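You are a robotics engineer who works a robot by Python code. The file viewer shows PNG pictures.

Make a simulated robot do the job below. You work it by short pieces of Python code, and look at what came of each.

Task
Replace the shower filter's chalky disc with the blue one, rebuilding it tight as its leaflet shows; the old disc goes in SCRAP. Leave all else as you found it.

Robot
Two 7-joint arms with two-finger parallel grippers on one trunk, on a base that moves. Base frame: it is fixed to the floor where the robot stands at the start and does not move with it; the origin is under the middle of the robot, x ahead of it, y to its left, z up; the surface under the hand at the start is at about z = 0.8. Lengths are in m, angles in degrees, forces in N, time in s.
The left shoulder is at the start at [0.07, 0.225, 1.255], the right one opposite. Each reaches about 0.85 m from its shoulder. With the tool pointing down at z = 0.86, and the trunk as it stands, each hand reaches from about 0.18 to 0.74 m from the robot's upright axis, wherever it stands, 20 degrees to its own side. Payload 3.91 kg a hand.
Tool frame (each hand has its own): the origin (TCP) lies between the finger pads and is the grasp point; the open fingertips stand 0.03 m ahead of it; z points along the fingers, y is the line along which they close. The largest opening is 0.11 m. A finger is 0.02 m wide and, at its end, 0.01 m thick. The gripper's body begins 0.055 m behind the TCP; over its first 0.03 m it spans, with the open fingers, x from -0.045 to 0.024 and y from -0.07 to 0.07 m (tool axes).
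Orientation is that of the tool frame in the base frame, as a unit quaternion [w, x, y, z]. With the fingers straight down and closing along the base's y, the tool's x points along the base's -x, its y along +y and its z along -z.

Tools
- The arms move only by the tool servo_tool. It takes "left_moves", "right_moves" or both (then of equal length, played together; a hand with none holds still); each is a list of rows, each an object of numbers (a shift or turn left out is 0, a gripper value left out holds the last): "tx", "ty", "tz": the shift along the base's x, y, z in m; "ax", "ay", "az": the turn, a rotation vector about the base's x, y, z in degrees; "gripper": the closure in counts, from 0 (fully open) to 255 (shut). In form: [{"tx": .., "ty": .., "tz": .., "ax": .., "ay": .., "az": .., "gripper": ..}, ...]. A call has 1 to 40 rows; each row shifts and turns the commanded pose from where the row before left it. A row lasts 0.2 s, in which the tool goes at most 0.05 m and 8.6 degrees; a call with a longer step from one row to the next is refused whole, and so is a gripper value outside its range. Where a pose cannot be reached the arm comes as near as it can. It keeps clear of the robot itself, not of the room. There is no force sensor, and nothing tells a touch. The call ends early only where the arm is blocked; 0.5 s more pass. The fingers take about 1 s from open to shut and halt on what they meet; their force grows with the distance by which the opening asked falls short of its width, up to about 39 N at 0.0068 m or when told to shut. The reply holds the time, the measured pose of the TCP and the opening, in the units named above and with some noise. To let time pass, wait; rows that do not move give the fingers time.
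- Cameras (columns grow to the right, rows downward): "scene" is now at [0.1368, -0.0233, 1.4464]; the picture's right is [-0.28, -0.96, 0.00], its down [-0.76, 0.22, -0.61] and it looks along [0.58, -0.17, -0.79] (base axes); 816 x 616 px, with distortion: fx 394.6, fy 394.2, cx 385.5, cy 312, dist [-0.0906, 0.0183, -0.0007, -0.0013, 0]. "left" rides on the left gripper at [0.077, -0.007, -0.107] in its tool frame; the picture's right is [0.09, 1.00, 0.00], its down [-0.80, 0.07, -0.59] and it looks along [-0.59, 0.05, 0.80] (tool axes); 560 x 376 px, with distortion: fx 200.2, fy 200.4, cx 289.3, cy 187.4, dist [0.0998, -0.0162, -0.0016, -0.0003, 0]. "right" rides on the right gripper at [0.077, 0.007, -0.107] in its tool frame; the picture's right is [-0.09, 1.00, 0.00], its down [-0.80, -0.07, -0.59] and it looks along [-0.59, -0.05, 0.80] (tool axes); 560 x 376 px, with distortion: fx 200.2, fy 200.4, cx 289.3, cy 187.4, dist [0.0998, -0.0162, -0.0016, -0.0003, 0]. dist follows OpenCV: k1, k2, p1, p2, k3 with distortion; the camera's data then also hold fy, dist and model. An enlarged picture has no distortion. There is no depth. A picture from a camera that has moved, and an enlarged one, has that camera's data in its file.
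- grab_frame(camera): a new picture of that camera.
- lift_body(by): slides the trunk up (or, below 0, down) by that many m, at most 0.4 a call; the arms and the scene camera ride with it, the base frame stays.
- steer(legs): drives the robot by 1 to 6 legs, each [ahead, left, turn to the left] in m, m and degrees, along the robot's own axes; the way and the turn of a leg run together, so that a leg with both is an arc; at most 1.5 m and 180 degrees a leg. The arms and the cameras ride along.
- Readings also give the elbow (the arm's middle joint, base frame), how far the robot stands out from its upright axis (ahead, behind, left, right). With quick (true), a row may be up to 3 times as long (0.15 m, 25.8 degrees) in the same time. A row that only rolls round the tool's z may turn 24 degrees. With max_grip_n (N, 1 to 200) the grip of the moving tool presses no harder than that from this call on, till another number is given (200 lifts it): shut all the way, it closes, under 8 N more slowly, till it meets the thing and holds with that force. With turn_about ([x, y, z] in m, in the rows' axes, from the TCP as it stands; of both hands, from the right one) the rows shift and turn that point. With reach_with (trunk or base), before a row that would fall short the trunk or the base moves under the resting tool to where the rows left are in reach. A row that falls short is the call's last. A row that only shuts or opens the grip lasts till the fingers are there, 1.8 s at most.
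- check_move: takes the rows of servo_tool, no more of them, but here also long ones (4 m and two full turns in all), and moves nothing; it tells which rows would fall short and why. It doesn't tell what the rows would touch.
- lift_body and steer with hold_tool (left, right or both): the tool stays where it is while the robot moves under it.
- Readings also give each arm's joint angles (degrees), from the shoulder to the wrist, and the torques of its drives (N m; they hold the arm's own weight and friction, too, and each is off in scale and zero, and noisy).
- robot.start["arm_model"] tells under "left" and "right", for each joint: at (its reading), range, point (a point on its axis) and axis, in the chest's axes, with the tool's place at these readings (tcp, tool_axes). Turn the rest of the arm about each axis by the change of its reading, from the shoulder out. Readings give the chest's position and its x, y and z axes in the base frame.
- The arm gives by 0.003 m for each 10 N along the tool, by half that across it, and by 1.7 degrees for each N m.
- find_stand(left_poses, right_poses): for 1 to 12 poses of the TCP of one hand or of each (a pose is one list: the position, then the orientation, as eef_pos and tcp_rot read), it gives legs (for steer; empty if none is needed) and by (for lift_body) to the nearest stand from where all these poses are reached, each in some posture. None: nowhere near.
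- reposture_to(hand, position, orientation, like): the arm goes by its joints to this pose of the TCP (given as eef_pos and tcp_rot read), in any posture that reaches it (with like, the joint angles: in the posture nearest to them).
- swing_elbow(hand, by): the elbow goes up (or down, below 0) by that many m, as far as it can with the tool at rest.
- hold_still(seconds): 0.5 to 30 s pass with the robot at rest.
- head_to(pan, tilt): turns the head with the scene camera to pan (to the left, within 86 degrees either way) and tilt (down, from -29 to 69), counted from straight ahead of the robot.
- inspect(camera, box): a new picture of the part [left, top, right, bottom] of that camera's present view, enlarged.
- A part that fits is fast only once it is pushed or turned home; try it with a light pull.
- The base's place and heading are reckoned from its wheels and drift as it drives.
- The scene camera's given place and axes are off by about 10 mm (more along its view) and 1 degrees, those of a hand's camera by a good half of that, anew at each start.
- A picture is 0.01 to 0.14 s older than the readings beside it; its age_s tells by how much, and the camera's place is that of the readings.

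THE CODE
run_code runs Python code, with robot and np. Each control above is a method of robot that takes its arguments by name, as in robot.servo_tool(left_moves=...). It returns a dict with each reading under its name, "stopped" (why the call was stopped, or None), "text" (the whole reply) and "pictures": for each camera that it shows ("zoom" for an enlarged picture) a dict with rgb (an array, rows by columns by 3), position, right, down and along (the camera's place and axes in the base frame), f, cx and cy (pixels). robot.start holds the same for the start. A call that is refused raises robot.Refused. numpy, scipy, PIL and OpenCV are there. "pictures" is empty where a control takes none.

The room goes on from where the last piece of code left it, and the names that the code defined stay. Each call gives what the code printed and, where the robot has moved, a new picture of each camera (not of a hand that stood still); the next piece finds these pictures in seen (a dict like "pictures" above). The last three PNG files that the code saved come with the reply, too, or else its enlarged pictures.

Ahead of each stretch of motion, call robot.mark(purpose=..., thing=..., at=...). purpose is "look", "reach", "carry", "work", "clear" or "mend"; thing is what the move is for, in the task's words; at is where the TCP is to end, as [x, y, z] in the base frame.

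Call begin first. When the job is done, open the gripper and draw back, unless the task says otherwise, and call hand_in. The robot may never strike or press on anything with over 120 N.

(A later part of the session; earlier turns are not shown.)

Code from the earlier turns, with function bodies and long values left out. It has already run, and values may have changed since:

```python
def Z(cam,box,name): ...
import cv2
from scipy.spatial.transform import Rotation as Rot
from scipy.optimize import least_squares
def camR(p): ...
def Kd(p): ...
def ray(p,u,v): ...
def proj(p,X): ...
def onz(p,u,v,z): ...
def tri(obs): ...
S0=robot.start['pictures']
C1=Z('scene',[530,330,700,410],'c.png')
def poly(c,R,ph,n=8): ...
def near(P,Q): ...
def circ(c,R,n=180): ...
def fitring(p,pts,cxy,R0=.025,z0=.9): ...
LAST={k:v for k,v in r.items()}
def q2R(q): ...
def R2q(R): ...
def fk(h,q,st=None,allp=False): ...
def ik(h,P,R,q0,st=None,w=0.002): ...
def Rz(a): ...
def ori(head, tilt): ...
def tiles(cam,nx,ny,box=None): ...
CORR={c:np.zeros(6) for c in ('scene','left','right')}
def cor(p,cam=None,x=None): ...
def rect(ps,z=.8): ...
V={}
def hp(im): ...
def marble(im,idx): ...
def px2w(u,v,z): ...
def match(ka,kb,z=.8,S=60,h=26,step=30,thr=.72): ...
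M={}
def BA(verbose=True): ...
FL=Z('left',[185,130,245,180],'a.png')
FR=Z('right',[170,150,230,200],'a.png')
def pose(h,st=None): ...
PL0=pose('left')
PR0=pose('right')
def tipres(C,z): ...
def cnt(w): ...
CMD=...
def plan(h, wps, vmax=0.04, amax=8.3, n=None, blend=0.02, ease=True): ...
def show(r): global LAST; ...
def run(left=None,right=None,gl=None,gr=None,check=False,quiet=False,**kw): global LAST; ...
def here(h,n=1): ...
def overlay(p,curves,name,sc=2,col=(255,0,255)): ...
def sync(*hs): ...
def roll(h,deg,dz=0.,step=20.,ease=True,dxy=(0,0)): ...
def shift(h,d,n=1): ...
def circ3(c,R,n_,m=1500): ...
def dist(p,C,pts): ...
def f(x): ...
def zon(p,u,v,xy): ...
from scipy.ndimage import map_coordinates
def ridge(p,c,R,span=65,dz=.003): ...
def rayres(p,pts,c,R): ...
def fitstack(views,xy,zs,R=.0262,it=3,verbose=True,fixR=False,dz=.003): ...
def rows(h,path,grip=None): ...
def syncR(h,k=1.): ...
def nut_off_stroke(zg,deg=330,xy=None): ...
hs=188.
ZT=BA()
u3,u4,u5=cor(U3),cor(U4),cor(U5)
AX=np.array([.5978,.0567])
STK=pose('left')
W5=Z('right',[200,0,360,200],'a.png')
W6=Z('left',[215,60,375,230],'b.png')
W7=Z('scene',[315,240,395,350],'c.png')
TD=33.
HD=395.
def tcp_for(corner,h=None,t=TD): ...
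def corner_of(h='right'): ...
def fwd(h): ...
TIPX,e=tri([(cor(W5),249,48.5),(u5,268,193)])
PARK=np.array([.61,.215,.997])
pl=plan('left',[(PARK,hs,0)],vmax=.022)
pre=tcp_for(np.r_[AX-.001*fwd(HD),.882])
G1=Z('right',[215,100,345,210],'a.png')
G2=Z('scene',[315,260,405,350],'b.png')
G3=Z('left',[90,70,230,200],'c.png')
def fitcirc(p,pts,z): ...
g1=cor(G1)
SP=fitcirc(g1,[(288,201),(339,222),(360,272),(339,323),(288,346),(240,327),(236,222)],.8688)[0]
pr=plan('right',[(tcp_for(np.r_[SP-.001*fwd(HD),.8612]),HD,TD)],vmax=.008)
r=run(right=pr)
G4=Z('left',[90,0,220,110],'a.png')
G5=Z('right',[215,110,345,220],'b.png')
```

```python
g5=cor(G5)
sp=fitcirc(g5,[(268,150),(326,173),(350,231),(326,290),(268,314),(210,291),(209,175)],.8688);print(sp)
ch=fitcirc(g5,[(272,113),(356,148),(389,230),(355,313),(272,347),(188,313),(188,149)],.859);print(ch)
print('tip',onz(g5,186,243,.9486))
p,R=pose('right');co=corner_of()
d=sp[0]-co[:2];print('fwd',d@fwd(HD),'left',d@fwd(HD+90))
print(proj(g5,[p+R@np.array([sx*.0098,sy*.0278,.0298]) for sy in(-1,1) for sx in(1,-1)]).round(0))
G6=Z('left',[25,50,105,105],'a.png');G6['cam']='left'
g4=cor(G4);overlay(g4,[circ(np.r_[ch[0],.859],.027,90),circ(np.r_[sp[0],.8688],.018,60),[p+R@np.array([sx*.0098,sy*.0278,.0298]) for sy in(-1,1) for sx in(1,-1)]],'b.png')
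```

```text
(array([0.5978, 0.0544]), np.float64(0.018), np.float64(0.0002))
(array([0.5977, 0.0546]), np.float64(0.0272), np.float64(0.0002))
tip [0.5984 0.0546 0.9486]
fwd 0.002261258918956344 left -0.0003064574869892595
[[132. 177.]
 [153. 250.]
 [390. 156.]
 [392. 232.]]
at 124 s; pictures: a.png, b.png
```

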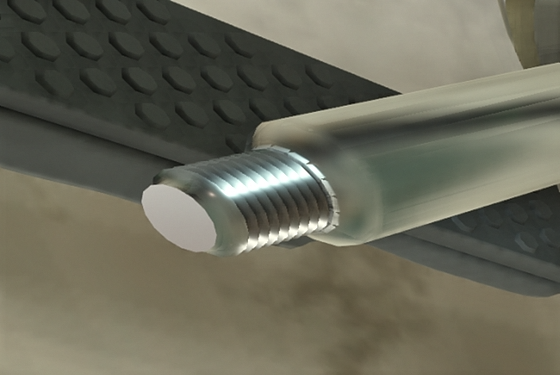

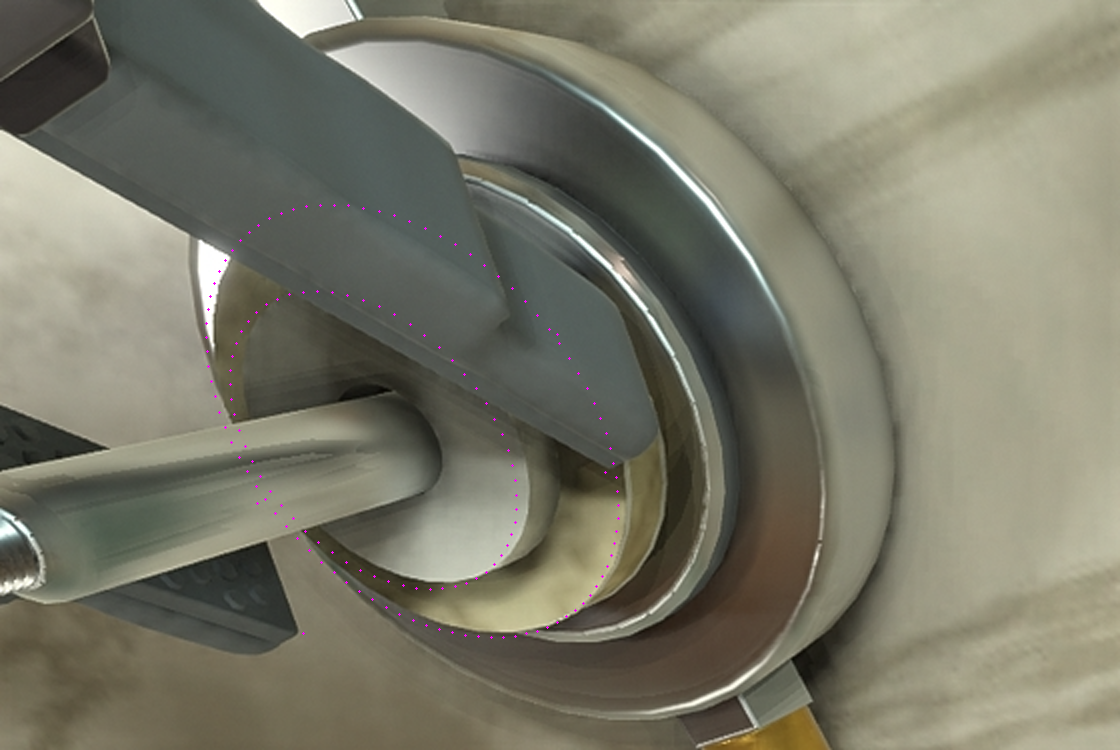

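```python
MOUNT={}
for h,pic,P in(('left',FL,PL0),('right',FR,PR0)):
    U,_,Vt=np.linalg.svd(camR(pic));Rc=(U@Vt).T
    MOUNT[h]=(P[1].T@(np.array(pic['position'])-P[0]),P[1].T@Rc);print(h,MOUNT[h][0],MOUNT[h][1].T)
def toolpose(pic):
    h=pic['cam'];U,_,Vt=np.linalg.svd(camR(pic));Rc=(U@Vt).T;R=Rc@MOUNT[h][1].T
    return np.array(pic['position'])-R@MOUNT[h][0],R
def now(h):
    p=robot.grab_frame(camera=h)['pictures'][h];p['cam']=h;return toolpose(p)
for pic in (G1,G5): print(toolpose(pic)[0])
print(pose('right')[0],now('right')[0],'|',pose('left')[0],now('left')[0])
p,R=toolpose(G5);print(proj(g5,[p+R@np.array([sx*.0098,sy*.0278,.0298]) for sy in(-1,1) for sx in(1,-1)]).round(0))
co=p-.01*R[:,0]+.03*R[:,2];d=sp[0]-co[:2];print(co,'fwd',d@fwd(HD),'left',d@fwd(HD+90))
```

```text
left [ 0.0754 -0.0085 -0.1063] [[ 0.088   0.9961 -0.0012]
 [-0.8013  0.07   -0.5942]
 [-0.5918  0.0532  0.8043]]
right [ 0.0776  0.0058 -0.1061] [[-0.0867  0.9962  0.0014]
 [-0.801  -0.0688 -0.5947]
 [-0.5923 -0.0527  0.804 ]]
[0.5901 0.0501 0.9118]
[0.5908 0.0471 0.8916]
[0.5894 0.0489 0.8904] [0.5908 0.0471 0.8916] | [0.6076 0.214  0.9974] [0.6068 0.2145 0.9977]
[[142. 174.]
 [161. 248.]
 [402. 154.]
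 [403. 232.]]
[0.5973 0.0514 0.861 ] fwd 0.002094522926817667 left 0.002090768795608001
at 124 s; pictures: none, as the robot has not moved
```

```python
rr=robot.grab_frame(camera='right');print(rr['text'],rr['taken']);print({k:v for k,v in rr['pictures']['right'].items() if k!='rgb'})
print({k:v for k,v in seen['right'].items() if k!='rgb'})
for h in('left','right'):
    p,R=pose(h);pf,Rf=fk(h,LAST[h+'_joint angles']);pn,Rn=now(h)
    print(h,'read',p,'fk',pf,'pic',pn,'rot pic-read',np.degrees(Rot.from_matrix(Rn@R.T).as_rotvec()),'rot fk-read',np.degrees(Rot.from_matrix(Rf@R.T).as_rotvec()))
    p0=robot.start['pictures'][h];P=pose(h,robot.start);print(' start mount',P[1].T@(p0['position']-P[0]))
V['r3']=tiles('right',3,2,(0,0,560,260));V['l3']=tiles('left',3,2,(0,0,420,220))
def shiftfit(a,b):
    m=match(a,b,z=ZT,S=10,step=20);pa,pb=cor(V[a][0]),cor(V[b][0]);w=[]
    if len(m)<4: return a,b,len(m)
    for P,j in((pa,0),(pb,1)):
        d=np.array([t[j] for t in m])@camR(P);o=P['position'];w.append(o+d*((ZT-o[2])/d[:,2])[:,None])
    e=(w[1]-w[0])[:,:2]*1000;return a,b,len(m),np.median(e,0).round(1),e.std(0).round(1)
for a in('s2','l2','r2'):
    for b in('r3','l3'): print(shiftfit(a,b))
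```

```text
taken 
{'position': array([0.6004, 0.0469, 1.0229]), 'right': array([ 0.5066, -0.861 , -0.0461]), 'down': array([-0.8584, -0.5086,  0.0663]), 'along': array([-0.0806,  0.006 , -0.9967]), 'f': 200.2, 'cx': 289.3, 'cy': 187.4, 'fy': 200.4, 'dist': array([ 0.0998, -0.0162, -0.0016, -0.0003,  0.    ]), 'model': 'radial', 'age_s': 0.03}
{'position': array([0.6004, 0.0469, 1.0229]), 'right': array([ 0.5066, -0.861 , -0.0461]), 'down': array([-0.8584, -0.5086,  0.0663]), 'along': array([-0.0806,  0.006 , -0.9967]), 'f': 200.2, 'cx': 289.3, 'cy': 187.4, 'fy': 200.4, 'dist': array([ 0.0998, -0.0162, -0.0016, -0.0003,  0.    ]), 'model': 'radial', 'age_s': 0.03}
left read [0.6076 0.214  0.9974] fk [0.6046 0.2146 0.9994] pic [0.6068 0.2145 0.9977] rot pic-read [0.0302 0.0264 0.0781] rot fk-read [ 0.0344 -0.2571  0.1524]
 start mount [ 0.0753 -0.0085 -0.1064]
right read [0.5894 0.0489 0.8904] fk [0.5862 0.0488 0.8939] pic [0.5908 0.0471 0.8916] rot pic-read [ 0.0205 -0.1816 -0.2882] rot fk-read [ 0.1096 -0.3563 -0.1722]
 start mount [ 0.0777  0.0058 -0.106 ]
('s2', 'r3', 40, array([ 0.5, -2.6]), array([0.5, 0.5]))
('s2', 'l3', 62, array([-0.9, -1.3]), array([0.5, 0.6]))
('l2', 'r3', 42, array([ 2.1, -2.1]), array([1. , 0.8]))
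('l2', 'l3', 68, array([ 0.5, -0.8]), array([0.4, 0.6]))
('r2', 'r3', 71, array([ 1.4, -1.6]), array([0.3, 0.3]))
('r2', 'l3', 104, array([ 0.1, -0.3]), array([0.3, 0.7]))
at 124 s; pictures: 248_zoom.png, 249_zoom.png, 250_zoom.png
```

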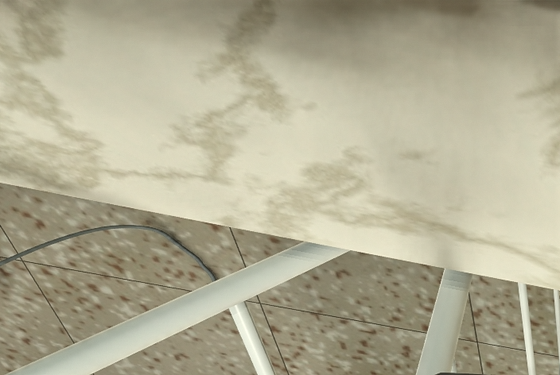

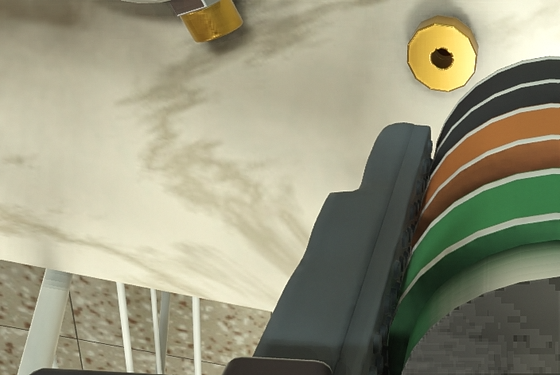

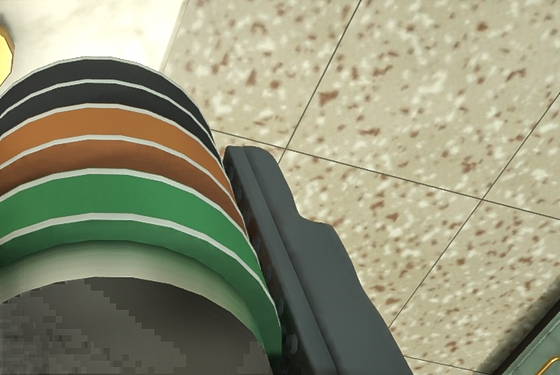

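```python
def rp(p,h,t,e): return np.array(p),Rot.from_rotvec(np.radians(e)).as_matrix()@ori(h,t)
RD={'l0':PL0,'r0':PR0,'l1':rp([.5952,.0554,1.0508],-129.2,0,[0,-.1,-.2]),'r1':rp([.5259,.0108,.8632],395,63,[0,.1,-.3]),
'l2':rp([.5939,.0557,.9921],188,0,[.1,-.3,-.1]),'r2':rp([.5208,-.0096,.9082],400,63,[0,.2,.2]),'l3':pose('left'),'r3':pose('right')}
for k,P in RD.items():
    q=toolpose(V[k][0]);print(k,((q[0]-P[0])*1000).round(1),np.degrees(Rot.from_matrix(q[1]@P[1].T).as_rotvec()).round(2))
for a in('s2','l2','r2','r0','l0'):
    for b in('r3','l3'): M[a,b]=match(a,b,z=ZT,S=10,step=40)
M['l3','r3']=match('l3','r3',z=ZT,S=10,step=30)
def tie(pic,P=None):
    h=pic['cam']
    if h=='scene': return pic
    P=P or pose(h);q=dict(pic);q['position']=P[0]+P[1]@MOUNT[h][0];q['right'],q['down'],q['along']=(P[1]@MOUNT[h][1]).T;q['tool']=P;return q
import copy
C0=copy.deepcopy(CORR);V0=dict(V)
print('picture poses');BA()
for k,v in BA.view.items(): print(k,(v[:3]*1000).round(1),np.degrees(v[3:]).round(2))
CORR.update(copy.deepcopy(C0))
for k,P in RD.items(): V[k]=[tie(p,P) for p in V0[k]]
print('tied to readings');ZT=BA()
for k,v in BA.view.items(): print(k,(v[:3]*1000).round(1),np.degrees(v[3:]).round(2))
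```

```text
l0 [ 0. -0.  0.] [-0.  0.  0.]
r0 [0. 0. 0.] [-0.  0.  0.]
l1 [-2.1 -0.5  0.2] [ 0.07 -0.05  0.09]
r1 [-0.8 -2.8  0.2] [ 0.01 -0.03 -0.19]
l2 [-1.6  0.3  0.9] [-0.06 -0.03  0.15]
r2 [ 1.  -1.   0.1] [ 0.1  0.2 -0.1]
l3 [-0.8  0.5  0.3] [0.03 0.03 0.08]
r3 [ 1.4 -1.8  1.2] [ 0.02 -0.18 -0.29]
picture poses
scene [ -4.2  -3.7 -12.7] [ 0.13 -0.57  0.2 ] sd [0.7 0.6 0.6] [0.07 0.07 0.06]
left [-2.7 -1.5  4.4] [ 0.28 -0.21 -0.19] sd [0.3 0.3 0.4] [0.07 0.06 0.06]
right [ 8.3 -5.   3. ] [-0.03 -0.14  0.08] sd [0.2 0.2 0.4] [0.05 0.05 0.07]
table z 0.7985 0.0005 median res 0.18
l0 [ 0.   0.2 -0.2] [ 0.03 -0.01  0.04]
l1 [-0.2  0.2  0. ] [-0.    0.04 -0.02]
l2 [-0.3  0.1  0.2] [ 0.04  0.1  -0.07]
l3 [-0.3 -0.1  0.2] [-0.01 -0.04  0.06]
r0 [ 0.1 -0.1 -0. ] [-0.02 -0.02 -0.01]
r1 [ 0.1 -0.1  0.8] [-0.01  0.1  -0.01]
r2 [-0.   0.3 -0.6] [ 0.   -0.06  0.  ]
r3 [-0.9  0.1 -0.2] [0.05 0.1  0.07]
s0 [0.1 0.  0. ] [ 0.02 -0.06 -0.02]
s2 [0.1 0.  0.1] [ 0.03 -0.06 -0.02]
tied to readings
scene [ -4.9  -3.7 -12.9] [ 0.14 -0.61  0.2 ] sd [0.7 0.6 0.6] [0.07 0.07 0.06]
left [-2.2 -1.6  3.7] [ 0.31 -0.24 -0.14] sd [0.3 0.3 0.4] [0.07 0.06 0.06]
right [ 8.9 -4.9  2.4] [-0.07 -0.13 -0.08] sd [0.2 0.2 0.4] [0.05 0.05 0.07]
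table z 0.7985 0.0005 median res 0.19
l0 [0.  0.3 0.2] [ 0.05  0.   -0.03]
l1 [ 0.3 -0.1 -0. ] [-0.02 -0.05 -0.03]
l2 [ 0.1 -0.  -0.6] [0.   0.06 0.02]
l3 [ 0.2 -0.1  0.2] [-0.02 -0.12  0.04]
r0 [ 0.2 -0.2  0.4] [ 0.02 -0.03  0.14]
r1 [0.6 0.9 0.3] [ 0.04 -0.03 -0.02]
r2 [ 0.2 -0.3  0.1] [ 0.04 -0.01 -0.04]
r3 [-0.2 -0.3 -1. ] [-0.09 -0.02 -0.07]
s0 [-0.  0.  0.] [ 0.01 -0.02 -0.02]
s2 [0.1 0.  0.1] [ 0.02 -0.02 -0.01]
at 124 s; pictures: none, as the robot has not moved
```

```python
V.update(V0);CORR.update(copy.deepcopy(C0));ZT=BA(False);print(CORR)
def picorner(pic):
    p,R=toolpose(pic);return p-.01*R[:,0]+.03*R[:,2]
def rel(pic,xy):
    h=CMD[pic['cam']]['h'];d=np.array(xy)[:2]-picorner(pic)[:2];return np.array([d@fwd(h),d@fwd(h+90)])*1000
d=np.r_[.001*fwd(HD)+.002*fwd(HD+90),.0012]
r=run(right=shift('right',d,1)*2,gr={1:255},max_grip_n=15,quiet=True);show(r)
G7=Z('right',[215,110,345,220],'a.png');G7['cam']='right';print(picorner(G7),corner_of())
SPG=pose('right')[0].copy()
robot.mark(purpose='carry',thing='white spacer',at=[.472,-.32,.85])
r=run(right=shift('right',[0,0,.02],3))
G8=Z('right',[215,110,345,220],'b.png');G8['cam']='right'
Z('left',[70,0,220,120],'c.png')
```

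```text
table z 0.7985 0.0005 median res 0.18
{'scene': array([-0.0042, -0.0037, -0.0127,  0.0022, -0.0099,  0.0036]), 'left': array([-0.0027, -0.0015,  0.0044,  0.0048, -0.0036, -0.0032]), 'right': array([ 0.0083, -0.005 ,  0.003 , -0.0005, -0.0025,  0.0014])}
L [0.6077 0.214  0.9973] err [-2.3 -1.   0.3] [-0.1 -0.1 -0.2] w 0.0537 q [107.3, 24.0, -122.0, 65.9, -73.2, 24.1, 139.1] tq [-0.09, 0.17, 0.17]
R [0.5907 0.0517 0.8917] err [ 1.9  0.1 -1.3] [-0.2  0.2 -0.1] w 0.0344 q [84.3, 14.7, -107.3, 80.3, -41.2, -18.6, -64.3] tq [0.76, -0.06, -0.08]
 t 125.9 chest z 1.25
[0.5961 0.0535 0.8634] [0.5971 0.0561 0.8611]
L [0.6077 0.214  0.9975] err [-2.3 -1.   0.5] [-0.1 -0.1 -0.2] w 0.0537 q [107.3, 24.0, -122.0, 65.9, -73.2, 24.1, 139.1] tq [-0.07, 0.2, 0.12]
R [0.5899 0.0507 0.9124] err [ 1.1 -0.9 -0.6] [-0.2  0.2 -0.3] w 0.0344 q [86.2, 15.2, -105.8, 81.8, -43.9, -18.1, -62.9] tq [1.1, -0.13, 0.05]
 t 126.9 chest z 1.25
at 127 s; pictures: scene, right, a.png, b.png, c.png
```

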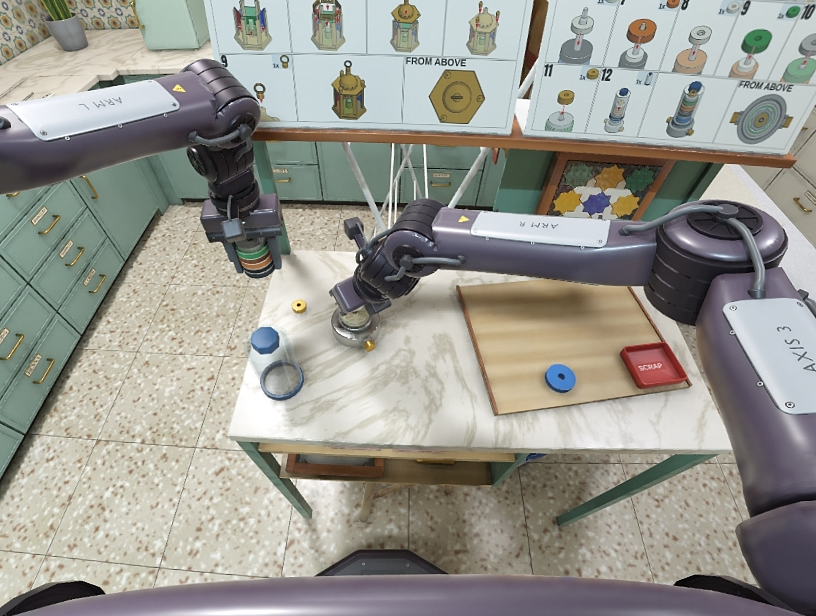

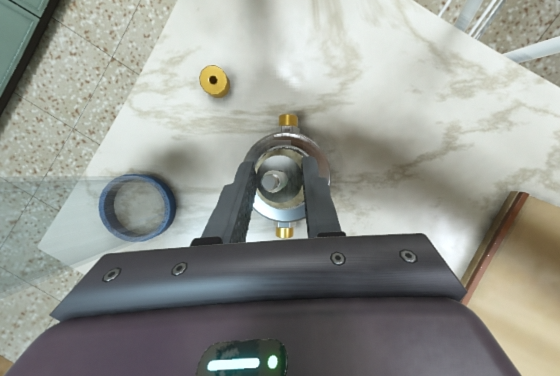

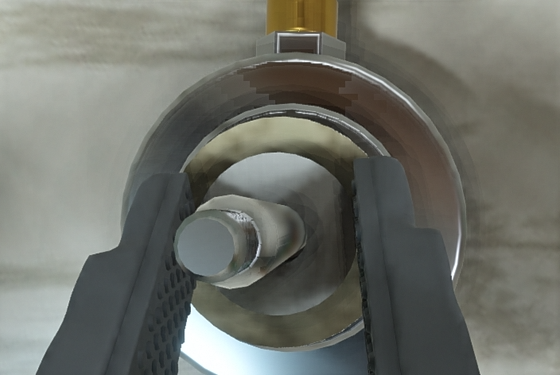

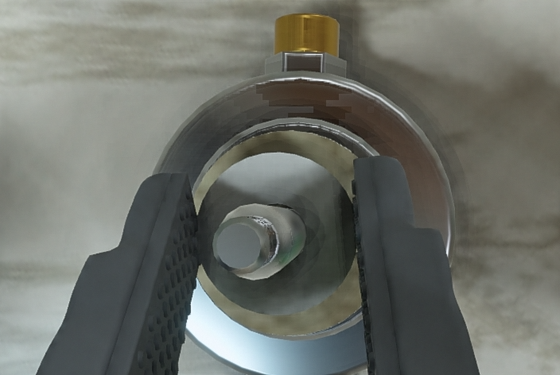

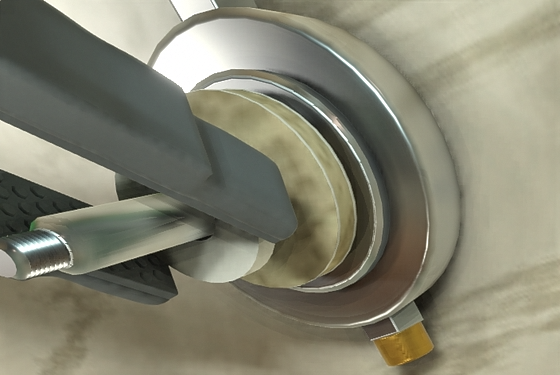

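```python
BS=Z('scene',[535,355,585,400],'a.png');BS['cam']='scene'
c1=cor(C1)
best=[]
for p in V0['r0']:
    uv=proj(cor(p),[.475,-.325,.817])[0]
    if 0<uv[0]<560 and 0<uv[1]<375: print(uv)
r0=cor(S0['right'],'right');BL,e=tri([(c1,137,328),(r0,196,138.2)]);print(BL,e)
for z in(.81,.815,.82): print(z,fitcirc(c1,[(72,315),(95,281),(125,272),(180,297),(204,345),(190,376),(150,388),(95,364)],z))
sync('right');c=CMD['right'];HB=372.
up=c['p']+[0,0,.083]
hov=tcp_for(np.r_[BL[:2],.845],HB)
pr=plan('right',[(up-[0,0,.004],HD,TD)],vmax=.014)
CMD_s=copy.deepcopy(CMD);CMD['right']=dict(p=pr[-1][0],h=HD,t=TD)
pr+=plan('right',[(up+[-.008,-.02,.003],HD,TD),(hov+[.01,.04,.05],HB,TD),(hov,HB,TD)],vmax=.04,blend=.03)
CMD.update(CMD_s);run(right=pr,check=True)
```

```text
[551.8201  32.9605]
[37.3171 36.6506]
[ 0.4779 -0.3291  0.8173] [0.0005, 0.0005]
0.81 (array([ 0.4811, -0.3324]), np.float64(0.0275), np.float64(0.001))
0.815 (array([ 0.4784, -0.3298]), np.float64(0.0273), np.float64(0.001))
0.82 (array([ 0.4758, -0.3272]), np.float64(0.0271), np.float64(0.001))
19 every row is in reach
at 127 s; pictures: scene, a.png
```

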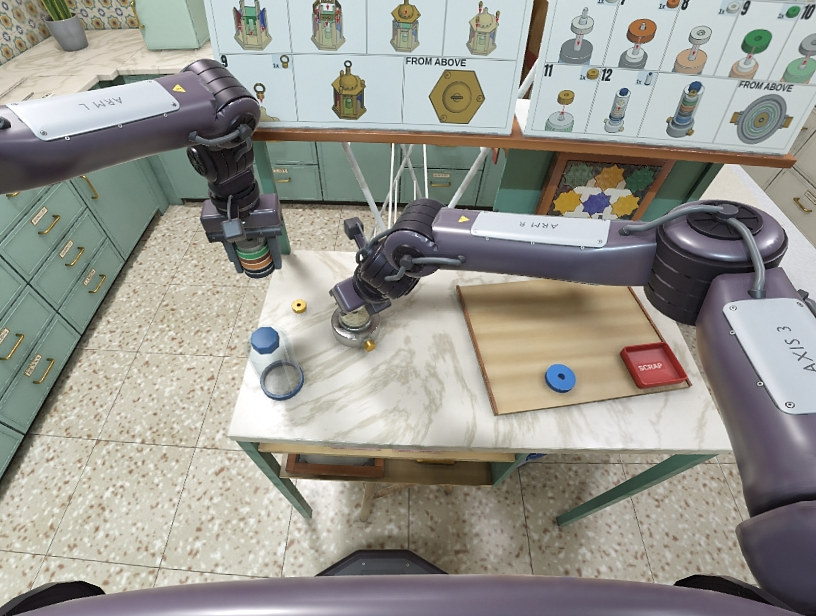

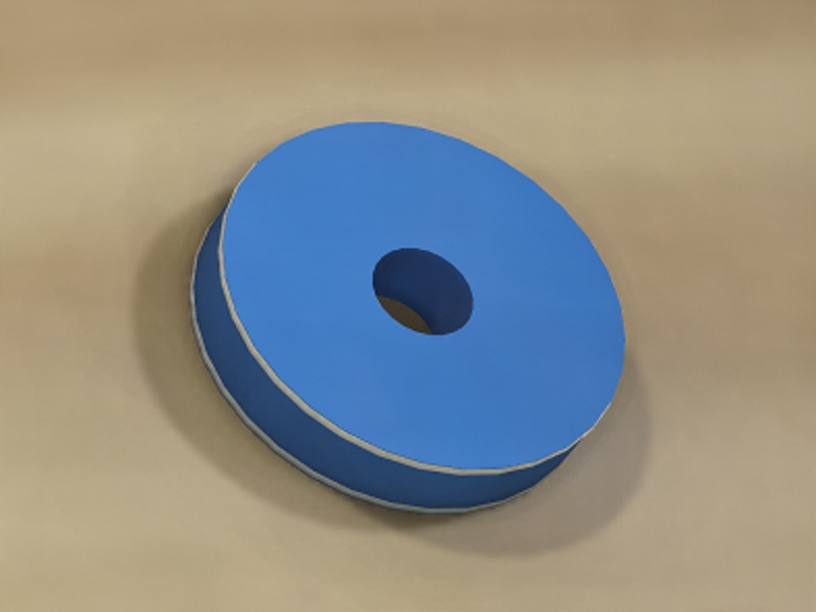

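```python
r=run(right=pr)
H1=Z('right',[215,110,345,220],'a.png');H1['cam']='right';print(picorner(H1),corner_of())
H2=Z('scene',[315,260,395,350],'b.png');H2['cam']='scene'
```

```text
L [0.609  0.2128 0.997 ] err [-1.  -2.2  0. ] [-0.1 -0.  -0.2] w 0.0537 q [106.9, 23.7, -122.2, 65.2, -73.1, 24.4, 138.7] tq [-0.04, 0.19, 0.14]
R [ 0.4711 -0.3314  0.8783] err [ 0.9 -0.7  2.7] [0.2 0.3 0.3] w 0.0344 q [81.6, 82.8, -113.0, 115.4, -27.7, -20.9, -83.2] tq [0.93, -0.02, 0.04]
 t 131.7 chest z 1.2512
[ 0.4777 -0.3303  0.8474] [ 0.4787 -0.3296  0.8477]
at 132 s; pictures: scene, right, a.png, b.png
```

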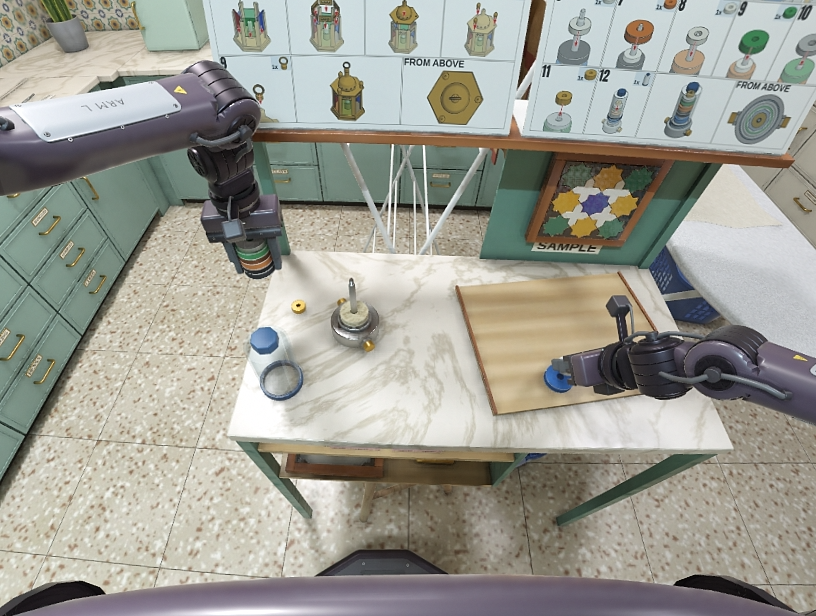

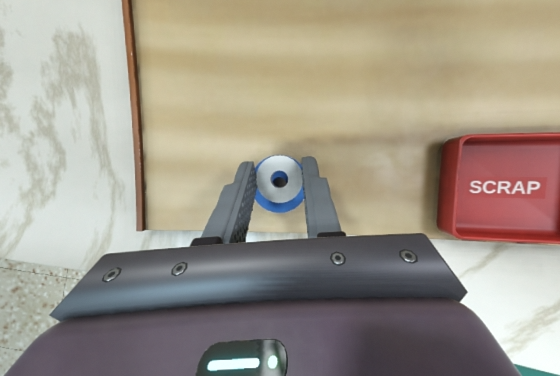

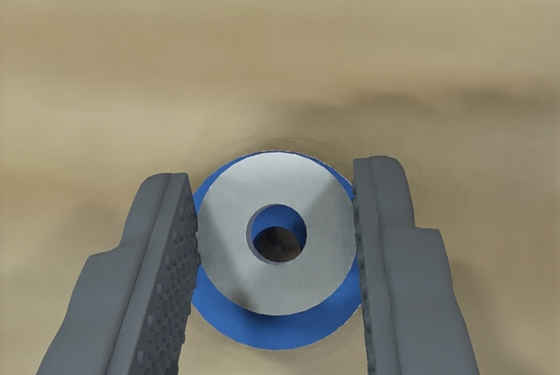

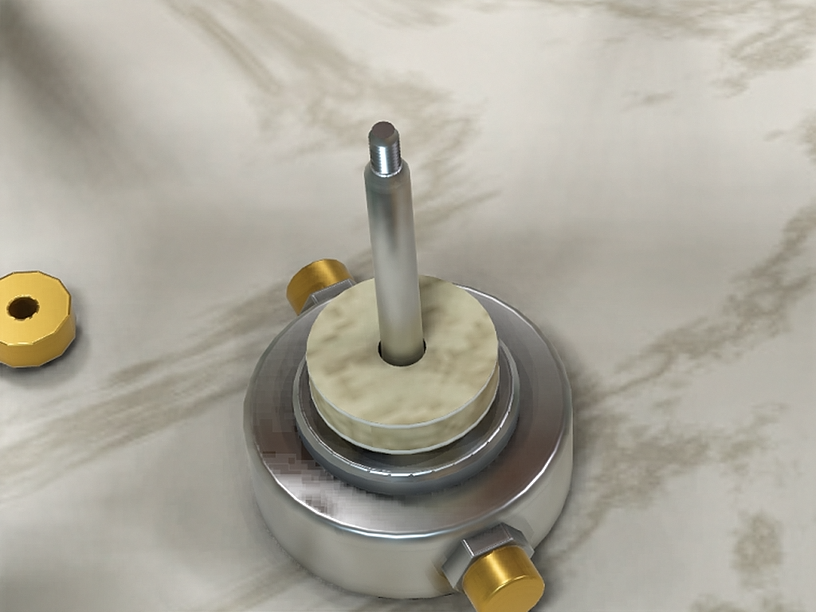

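```python
H3=Z('right',[248,145,312,220],'a.png');H3['cam']='right';h3=cor(H3)
def edgepts(p,c,R,z,dr=.002,angs=np.arange(0,360,6),chan=None,minc=12):
    im=cv2.GaussianBlur(p['rgb'],(0,0),.8).astype('f4');H,W=im.shape[:2];out=[]
    for a in np.radians(angs):
        rr=R+np.linspace(-dr,dr,41);uv=proj(p,np.c_[c[0]+rr*np.cos(a),c[1]+rr*np.sin(a),np.full(41,z)])
        if uv.min()<1 or uv[:,0].max()>W-2 or uv[:,1].max()>H-2: continue
        s=np.array([map_coordinates(im[...,k],[uv[:,1],uv[:,0]],order=1) for k in range(3)])
        if chan is not None: s=chan(s)[None]
        g=np.linalg.norm(s[:,4:]-s[:,:-4],axis=0);i=g.argmax()
        if g[i]>minc and 0<i<len(g)-1: out.append(uv[i+2])
    return out
def robcirc(p,c,R,z,**kw):
    c=np.array(c[:2],float)
    for it in range(3):
        pts=edgepts(p,c,R,z,**kw);W=np.array([onz(p,u,v,z)[:2] for u,v in pts])
        s=least_squares(lambda x:(np.linalg.norm(W-x[:2],axis=1)-x[2])/.00015,np.r_[c,R],loss='cauchy',x_scale=.001);c,R=s.x[:2],s.x[2]
    return c,R,int((np.abs(s.fun)<2).sum()),len(pts)
def z_for(p,R,z,Rtrue): cz=p['position'][2];return cz-(cz-z)*Rtrue/R
co=picorner(H3);h1=cor(H1)
zsp=co[2]+.0075
sp=robcirc(h3,onz(h1,277,234,zsp),.018,zsp);print('spacer',sp,z_for(h3,sp[1],zsp,.018))
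sh=robcirc(h3,sp[0],.0067,zsp,dr=.001);print('hole',sh)
bl=robcirc(h3,onz(h1,279,250,.818),.0268,.818,dr=.0012,chan=lambda s:s[2]-s[0],minc=30);print('blue',bl,z_for(h3,bl[1],.818,.0268))
overlay(h3,[circ(np.r_[sp[0],zsp],sp[1],90),circ(np.r_[bl[0],.818],bl[1],90),circ(np.r_[bl[0],.818],.0067,40)],'a.png')
print('offset',(bl[0]-sp[0])*1000,co)
```

```text
spacer (array([ 0.4791, -0.3296]), np.float64(0.017777461159352907), 53, 60) 0.8530156163641056
hole (array([ 0.4792, -0.3296]), np.float64(0.006654212808456207), 53, 60)
blue (array([ 0.4732, -0.3265]), np.float64(0.027139351553298743), 37, 37) 0.8203456365793659
offset [-5.891   3.0593] [ 0.4777 -0.3303  0.8474]
at 132 s; pictures: a.png
```

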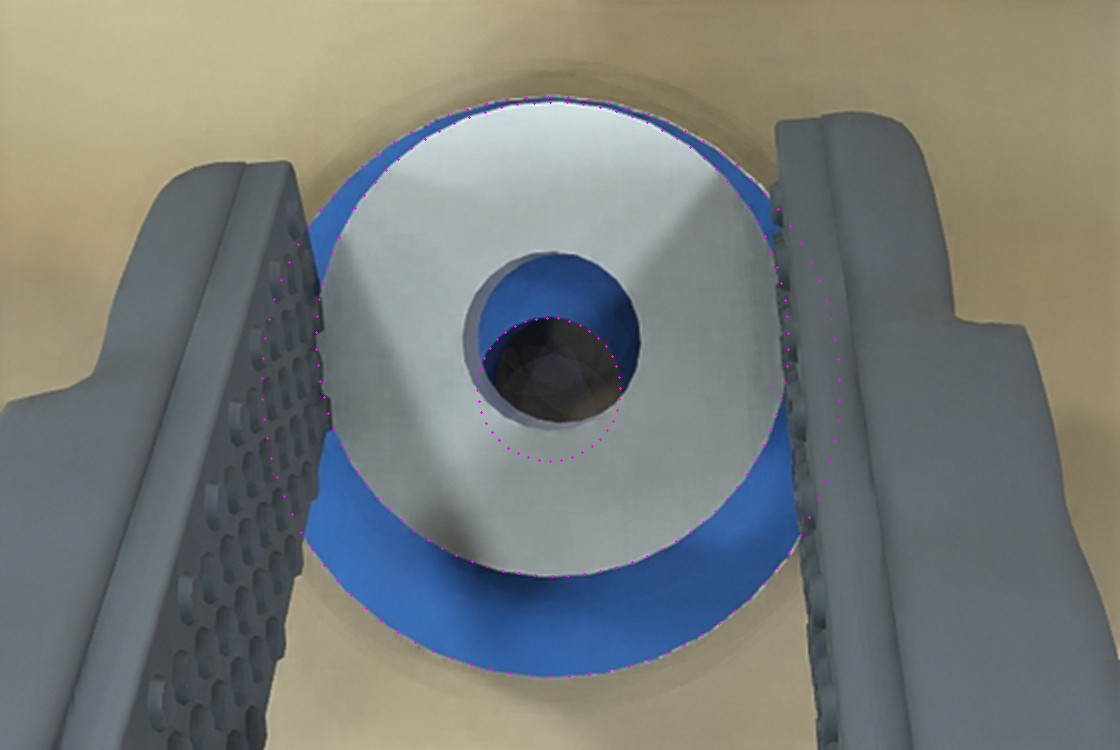

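```python
syncR('right',.7)
r=run(right=shift('right',[-.0059,.0031,-.0215],3))
H4=Z('right',[248,145,312,220],'a.png');H4['cam']='right';h4=cor(H4);co=picorner(H4);print(co,corner_of())
zsp=co[2]+.0075
sp=robcirc(h4,co[:2]+.0015*fwd(HB),.0178,zsp);print('spacer',sp)
bl=robcirc(h4,bl[0],.027,.8195,dr=.002,chan=lambda s:s[2]-s[0],minc=30);print('blue',bl,z_for(h4,bl[1],.8195,.027))
print('offset',(bl[0]-sp[0])*1000)
Z('scene',[535,350,595,400],'b.png')
```

```text
L [0.609  0.2127 0.997 ] err [-1.  -2.3  0. ] [-0.1 -0.  -0.2] w 0.0537 q [106.9, 23.7, -122.2, 65.2, -73.1, 24.4, 138.8] tq [-0.11, 0.21, 0.12]
R [ 0.4635 -0.3279  0.8537] err [-1.7  0.4 -3.1] [-0.2 -0.2 -0.3] w 0.0344 q [82.8, 80.7, -120.0, 114.4, -21.3, -22.7, -84.3] tq [1.06, 0.15, -0.04]
 t 132.7 chest z 1.2515
[ 0.4712 -0.329   0.8246] [ 0.4714 -0.3264  0.8231]
spacer (array([ 0.4726, -0.3282]), np.float64(0.01779028317395578), 54, 60)
blue (array([ 0.4738, -0.3288]), np.float64(0.027070921026186478), 26, 26) 0.8199280056861477
offset [ 1.1953 -0.5748]
at 133 s; pictures: scene, right, a.png, b.png
```

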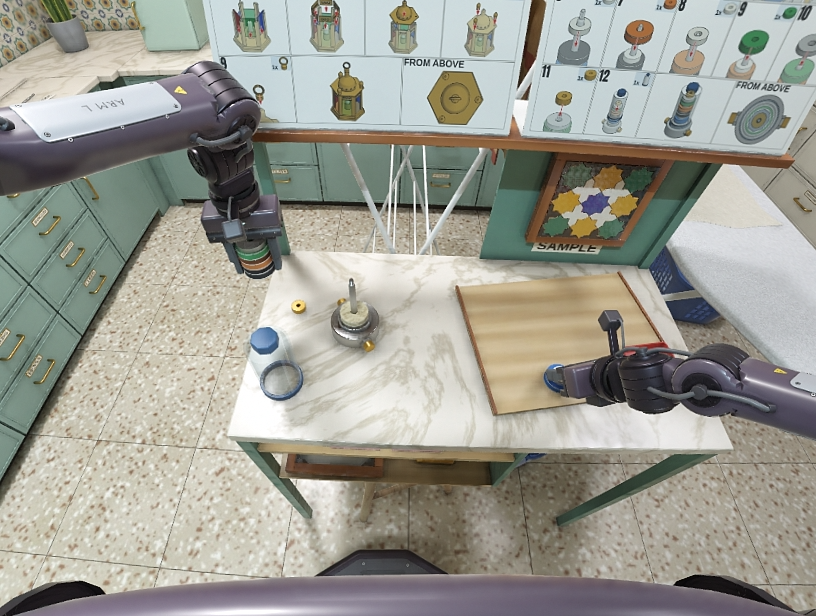

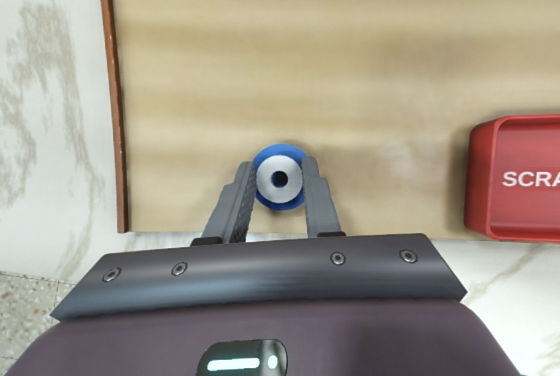

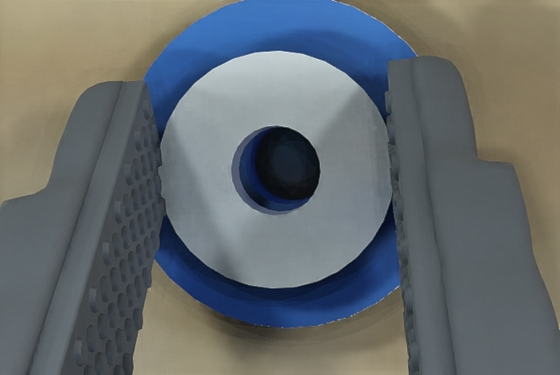

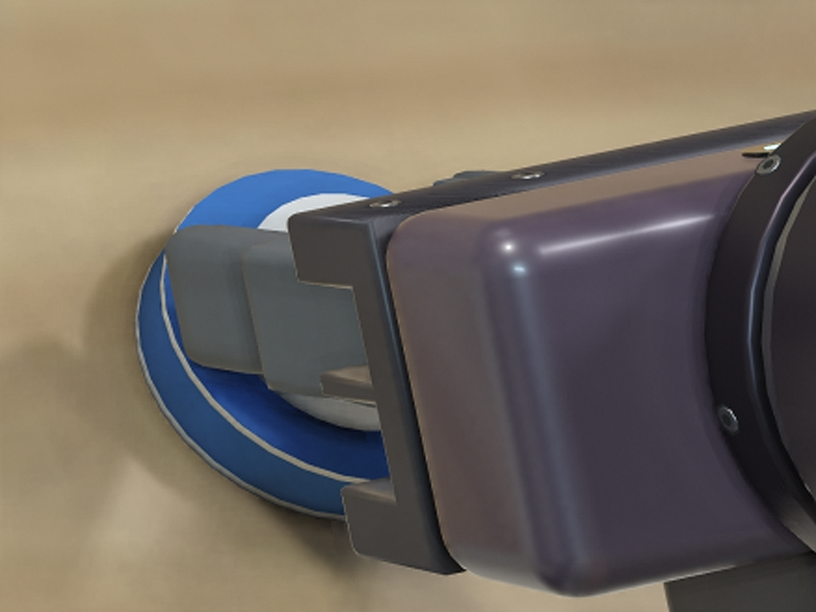

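```python
r=run(right=shift('right',[.0012,-.0006,-.0025],2),quiet=True);show(r)
H5=Z('right',[248,145,312,220],'a.png');H5['cam']='right';h5=cor(H5);co=picorner(H5);print(co,corner_of())
zsp=co[2]+.0075
sp=robcirc(h5,co[:2]+.0015*fwd(HB),.0178,zsp)
bl=robcirc(h5,bl[0],.027,.8195,dr=.002,chan=lambda s:s[2]-s[0],minc=30);zb=z_for(h5,bl[1],.8195,.027);off=(bl[0]-sp[0])*1000
print('offset',off,'corner above blue',co[2]-zb)
if np.linalg.norm(off)<1.3 and co[2]-zb<.004:
    robot.mark(purpose='clear',thing='white spacer',at=list(map(float,pose('right')[0]+[0,0,.03])))
    r=run(right=here('right'),gr={0:cnt(.05)})
    H6=Z('right',[248,145,312,220],'b.png');H6['cam']='right'
```

```text
L [0.6088 0.2129 0.9971] err [-1.2 -2.1  0.1] [-0.1 -0.  -0.2] w 0.0537 q [106.9, 23.7, -122.2, 65.2, -73.1, 24.4, 138.7] tq [-0.08, 0.17, 0.17]
R [ 0.4664 -0.3271  0.8542] err [ 0.   1.8 -0.1] [-0.  -0.2 -0. ] w 0.0344 q [82.6, 80.2, -119.9, 113.9, -21.1, -22.6, -84.2] tq [0.81, 0.03, -0.09]
 t 133.4 chest z 1.2515
[ 0.4727 -0.3274  0.8231] [ 0.4743 -0.3255  0.8236]
offset [-0.3886 -1.0924] corner above blue 0.0034849793072500024
L [0.6089 0.2129 0.997 ] err [-1.1 -2.1  0. ] [-0.1 -0.  -0.2] w 0.0537 q [106.9, 23.7, -122.2, 65.2, -73.1, 24.4, 138.7] tq [-0.08, 0.13, 0.16]
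R [ 0.4653 -0.3278  0.8529] err [-1.1  1.1 -1.4] [ 0.1 -0.2 -0. ] w 0.0503 q [82.6, 80.2, -119.9, 113.8, -21.1, -22.4, -84.2] tq [1.04, 0.06, -0.05]
 t 134.5 chest z 1.2515
at 134 s; pictures: scene, right, a.png, b.png
```

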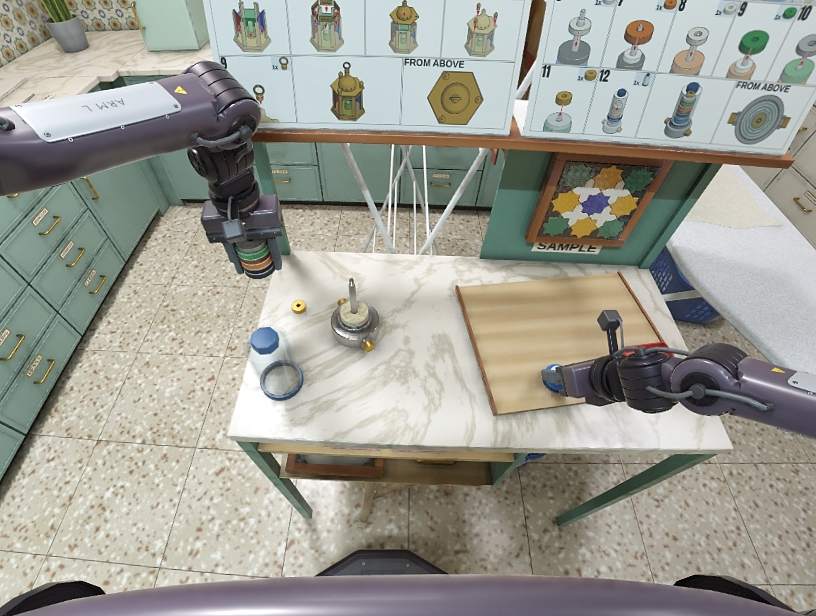

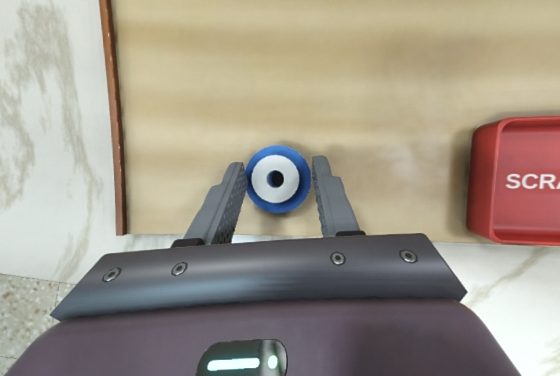

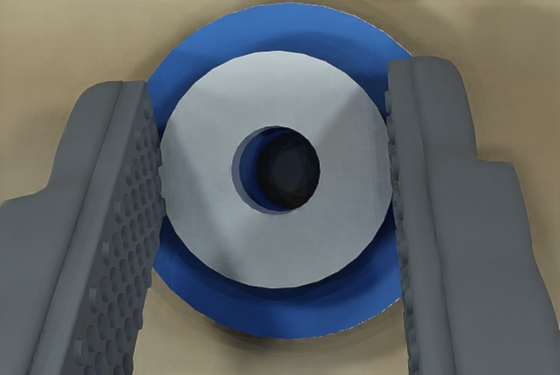

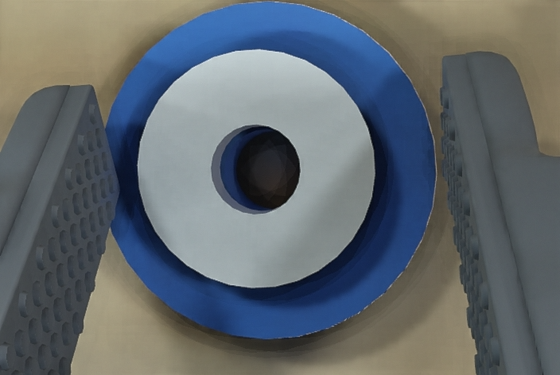

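```python
h6=cor(H6);co=picorner(H6)
bl=robcirc(h6,co[:2],.027,.8195,dr=.003,chan=lambda s:s[2]-s[0],minc=30);zb=z_for(h6,bl[1],.8195,.027)
sp=robcirc(h6,onz(h6,257,168,zb+.0097),.0178,zb+.0097);print('spacer off blue',(sp[0]-bl[0])*1000,'blue rel',rel(H6,bl[0]),'h',co[2]-zb)
BLUE_REF=dict(p=pose('right')[0].copy(),rel=rel(H6,bl[0]),h=co[2]-zb)
sync('right');c=CMD['right'];AXR=np.array([.5975,.0563])
pre=tcp_for(np.r_[AXR-.002*fwd(HD),.870])
pr=plan('right',[(c['p']+[0,0,.045],HB,TD),(pre+np.r_[-.07*fwd(HD)+[0,-.005],.018],HD,TD),(pre+[0,0,.008],HD,TD),(pre,HD,TD)],vmax=.035,blend=.025)
run(right=pr,check=True)
robot.mark(purpose='reach',thing='chalky disc',at=list(map(float,tcp_for(np.r_[AXR,.848]))))
r=run(right=pr,gr={3:cnt(.074)})
J1=Z('right',[215,110,345,220],'a.png');J1['cam']='right';j1=cor(J1);co=picorner(J1);print(co,corner_of())
ch=robcirc(j1,AXR,.027,.859,dr=.003);print(ch,z_for(j1,ch[1],.859,.027),rel(J1,ch[0]))
overlay(j1,[circ(np.r_[ch[0],.859],ch[1],90)],'a.png')
```

```text
spacer off blue [0.4767 0.7267] blue rel [1.2638 2.9318] h 0.0028186182495150147
14 every row is in reach
L [0.6091 0.2135 0.997 ] err [-0.9 -1.5  0. ] [-0.2 -0.  -0.1] w 0.0537 q [106.8, 23.9, -122.0, 65.7, -72.9, 24.0, 139.1] tq [-0.1, 0.19, 0.11]
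R [0.588  0.0539 0.8998] err [-1.3  3.3 -0.8] [-0.2  0.2 -0.2] w 0.0741 q [83.1, 15.0, -104.8, 80.5, -42.8, -19.8, -65.5] tq [1.07, -0.22, 0.06]
 t 137.7 chest z 1.2541
[0.5958 0.0552 0.8723] [0.5944 0.0583 0.8692]
(array([0.5973, 0.0536]), np.float64(0.027711167635996733), 34, 60) 0.8634016265199098 [ 0.3122 -2.127 ]
at 138 s; pictures: scene, right, a.png
```

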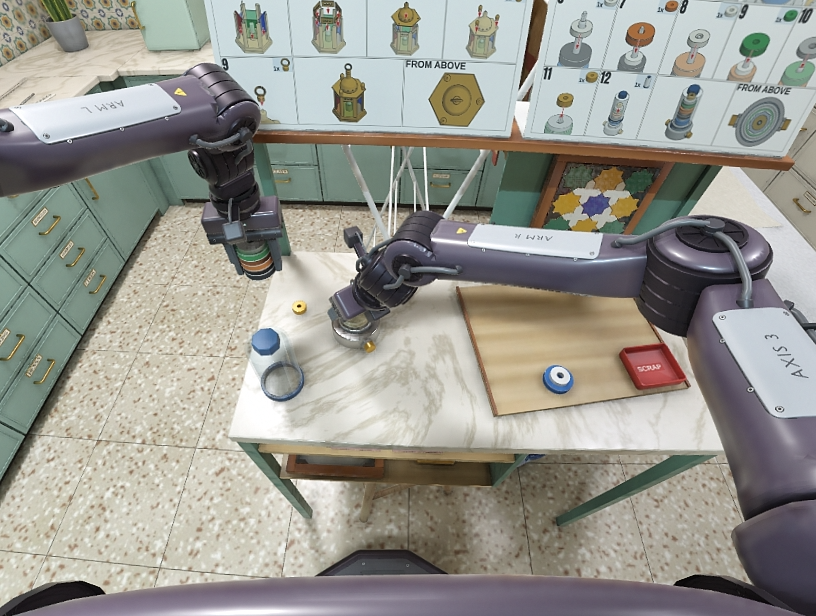

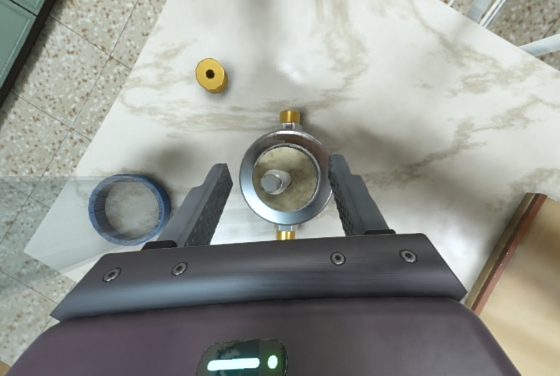

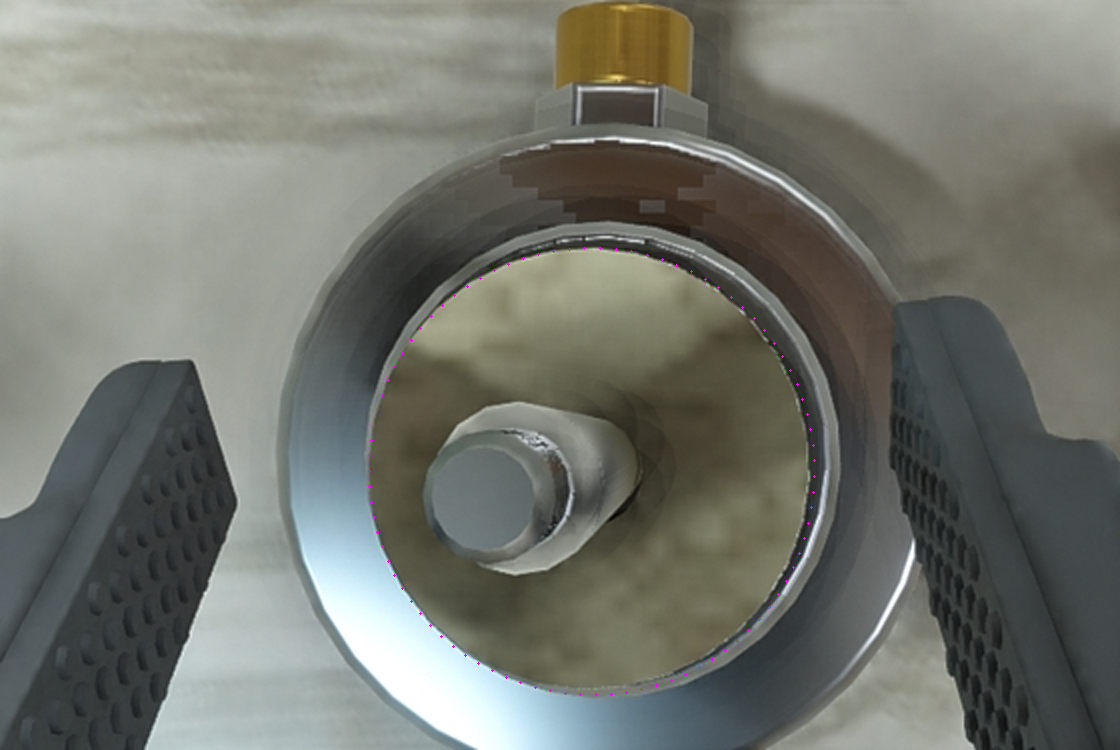

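```python
syncR('right',.7)
d=np.r_[-.0007*fwd(HD)-.0021*fwd(HD+90),-.0203]
r=run(right=shift('right',d,3)+[(CMD['right']['p']+d,HD,TD)],quiet=True);show(r)
J2=Z('right',[215,110,345,220],'a.png');J2['cam']='right';j2=cor(J2);co=picorner(J2);print(co,corner_of())
ch=robcirc(j2,ch[0],.0273,co[2]+.0105,dr=.002);print(ch,rel(J2,ch[0]))
overlay(j2,[circ(np.r_[ch[0],co[2]+.0105],ch[1],90)],'a.png')
Z('left',[90,0,220,110],'b.png')
```

```text
L [0.6093 0.2134 0.9969] err [-0.7 -1.6 -0.1] [-0.2 -0.  -0.1] w 0.0537 q [106.7, 23.9, -122.1, 65.6, -72.9, 24.1, 139.0] tq [-0.06, 0.17, 0.12]
R [0.5891 0.0482 0.8801] err [ 0.5 -3.6  0.6] [-0.2 -0.3 -0.1] w 0.0741 q [81.2, 15.2, -106.3, 79.2, -39.7, -20.4, -67.4] tq [0.93, 0.02, -0.02]
 t 139.5 chest z 1.2541
[0.5982 0.05   0.8502] [0.5958 0.0527 0.8495]
(array([0.598 , 0.0537]), np.float64(0.027367601968660615), 22, 56) [2.0198 3.1805]
at 140 s; pictures: scene, right, a.png, b.png
```

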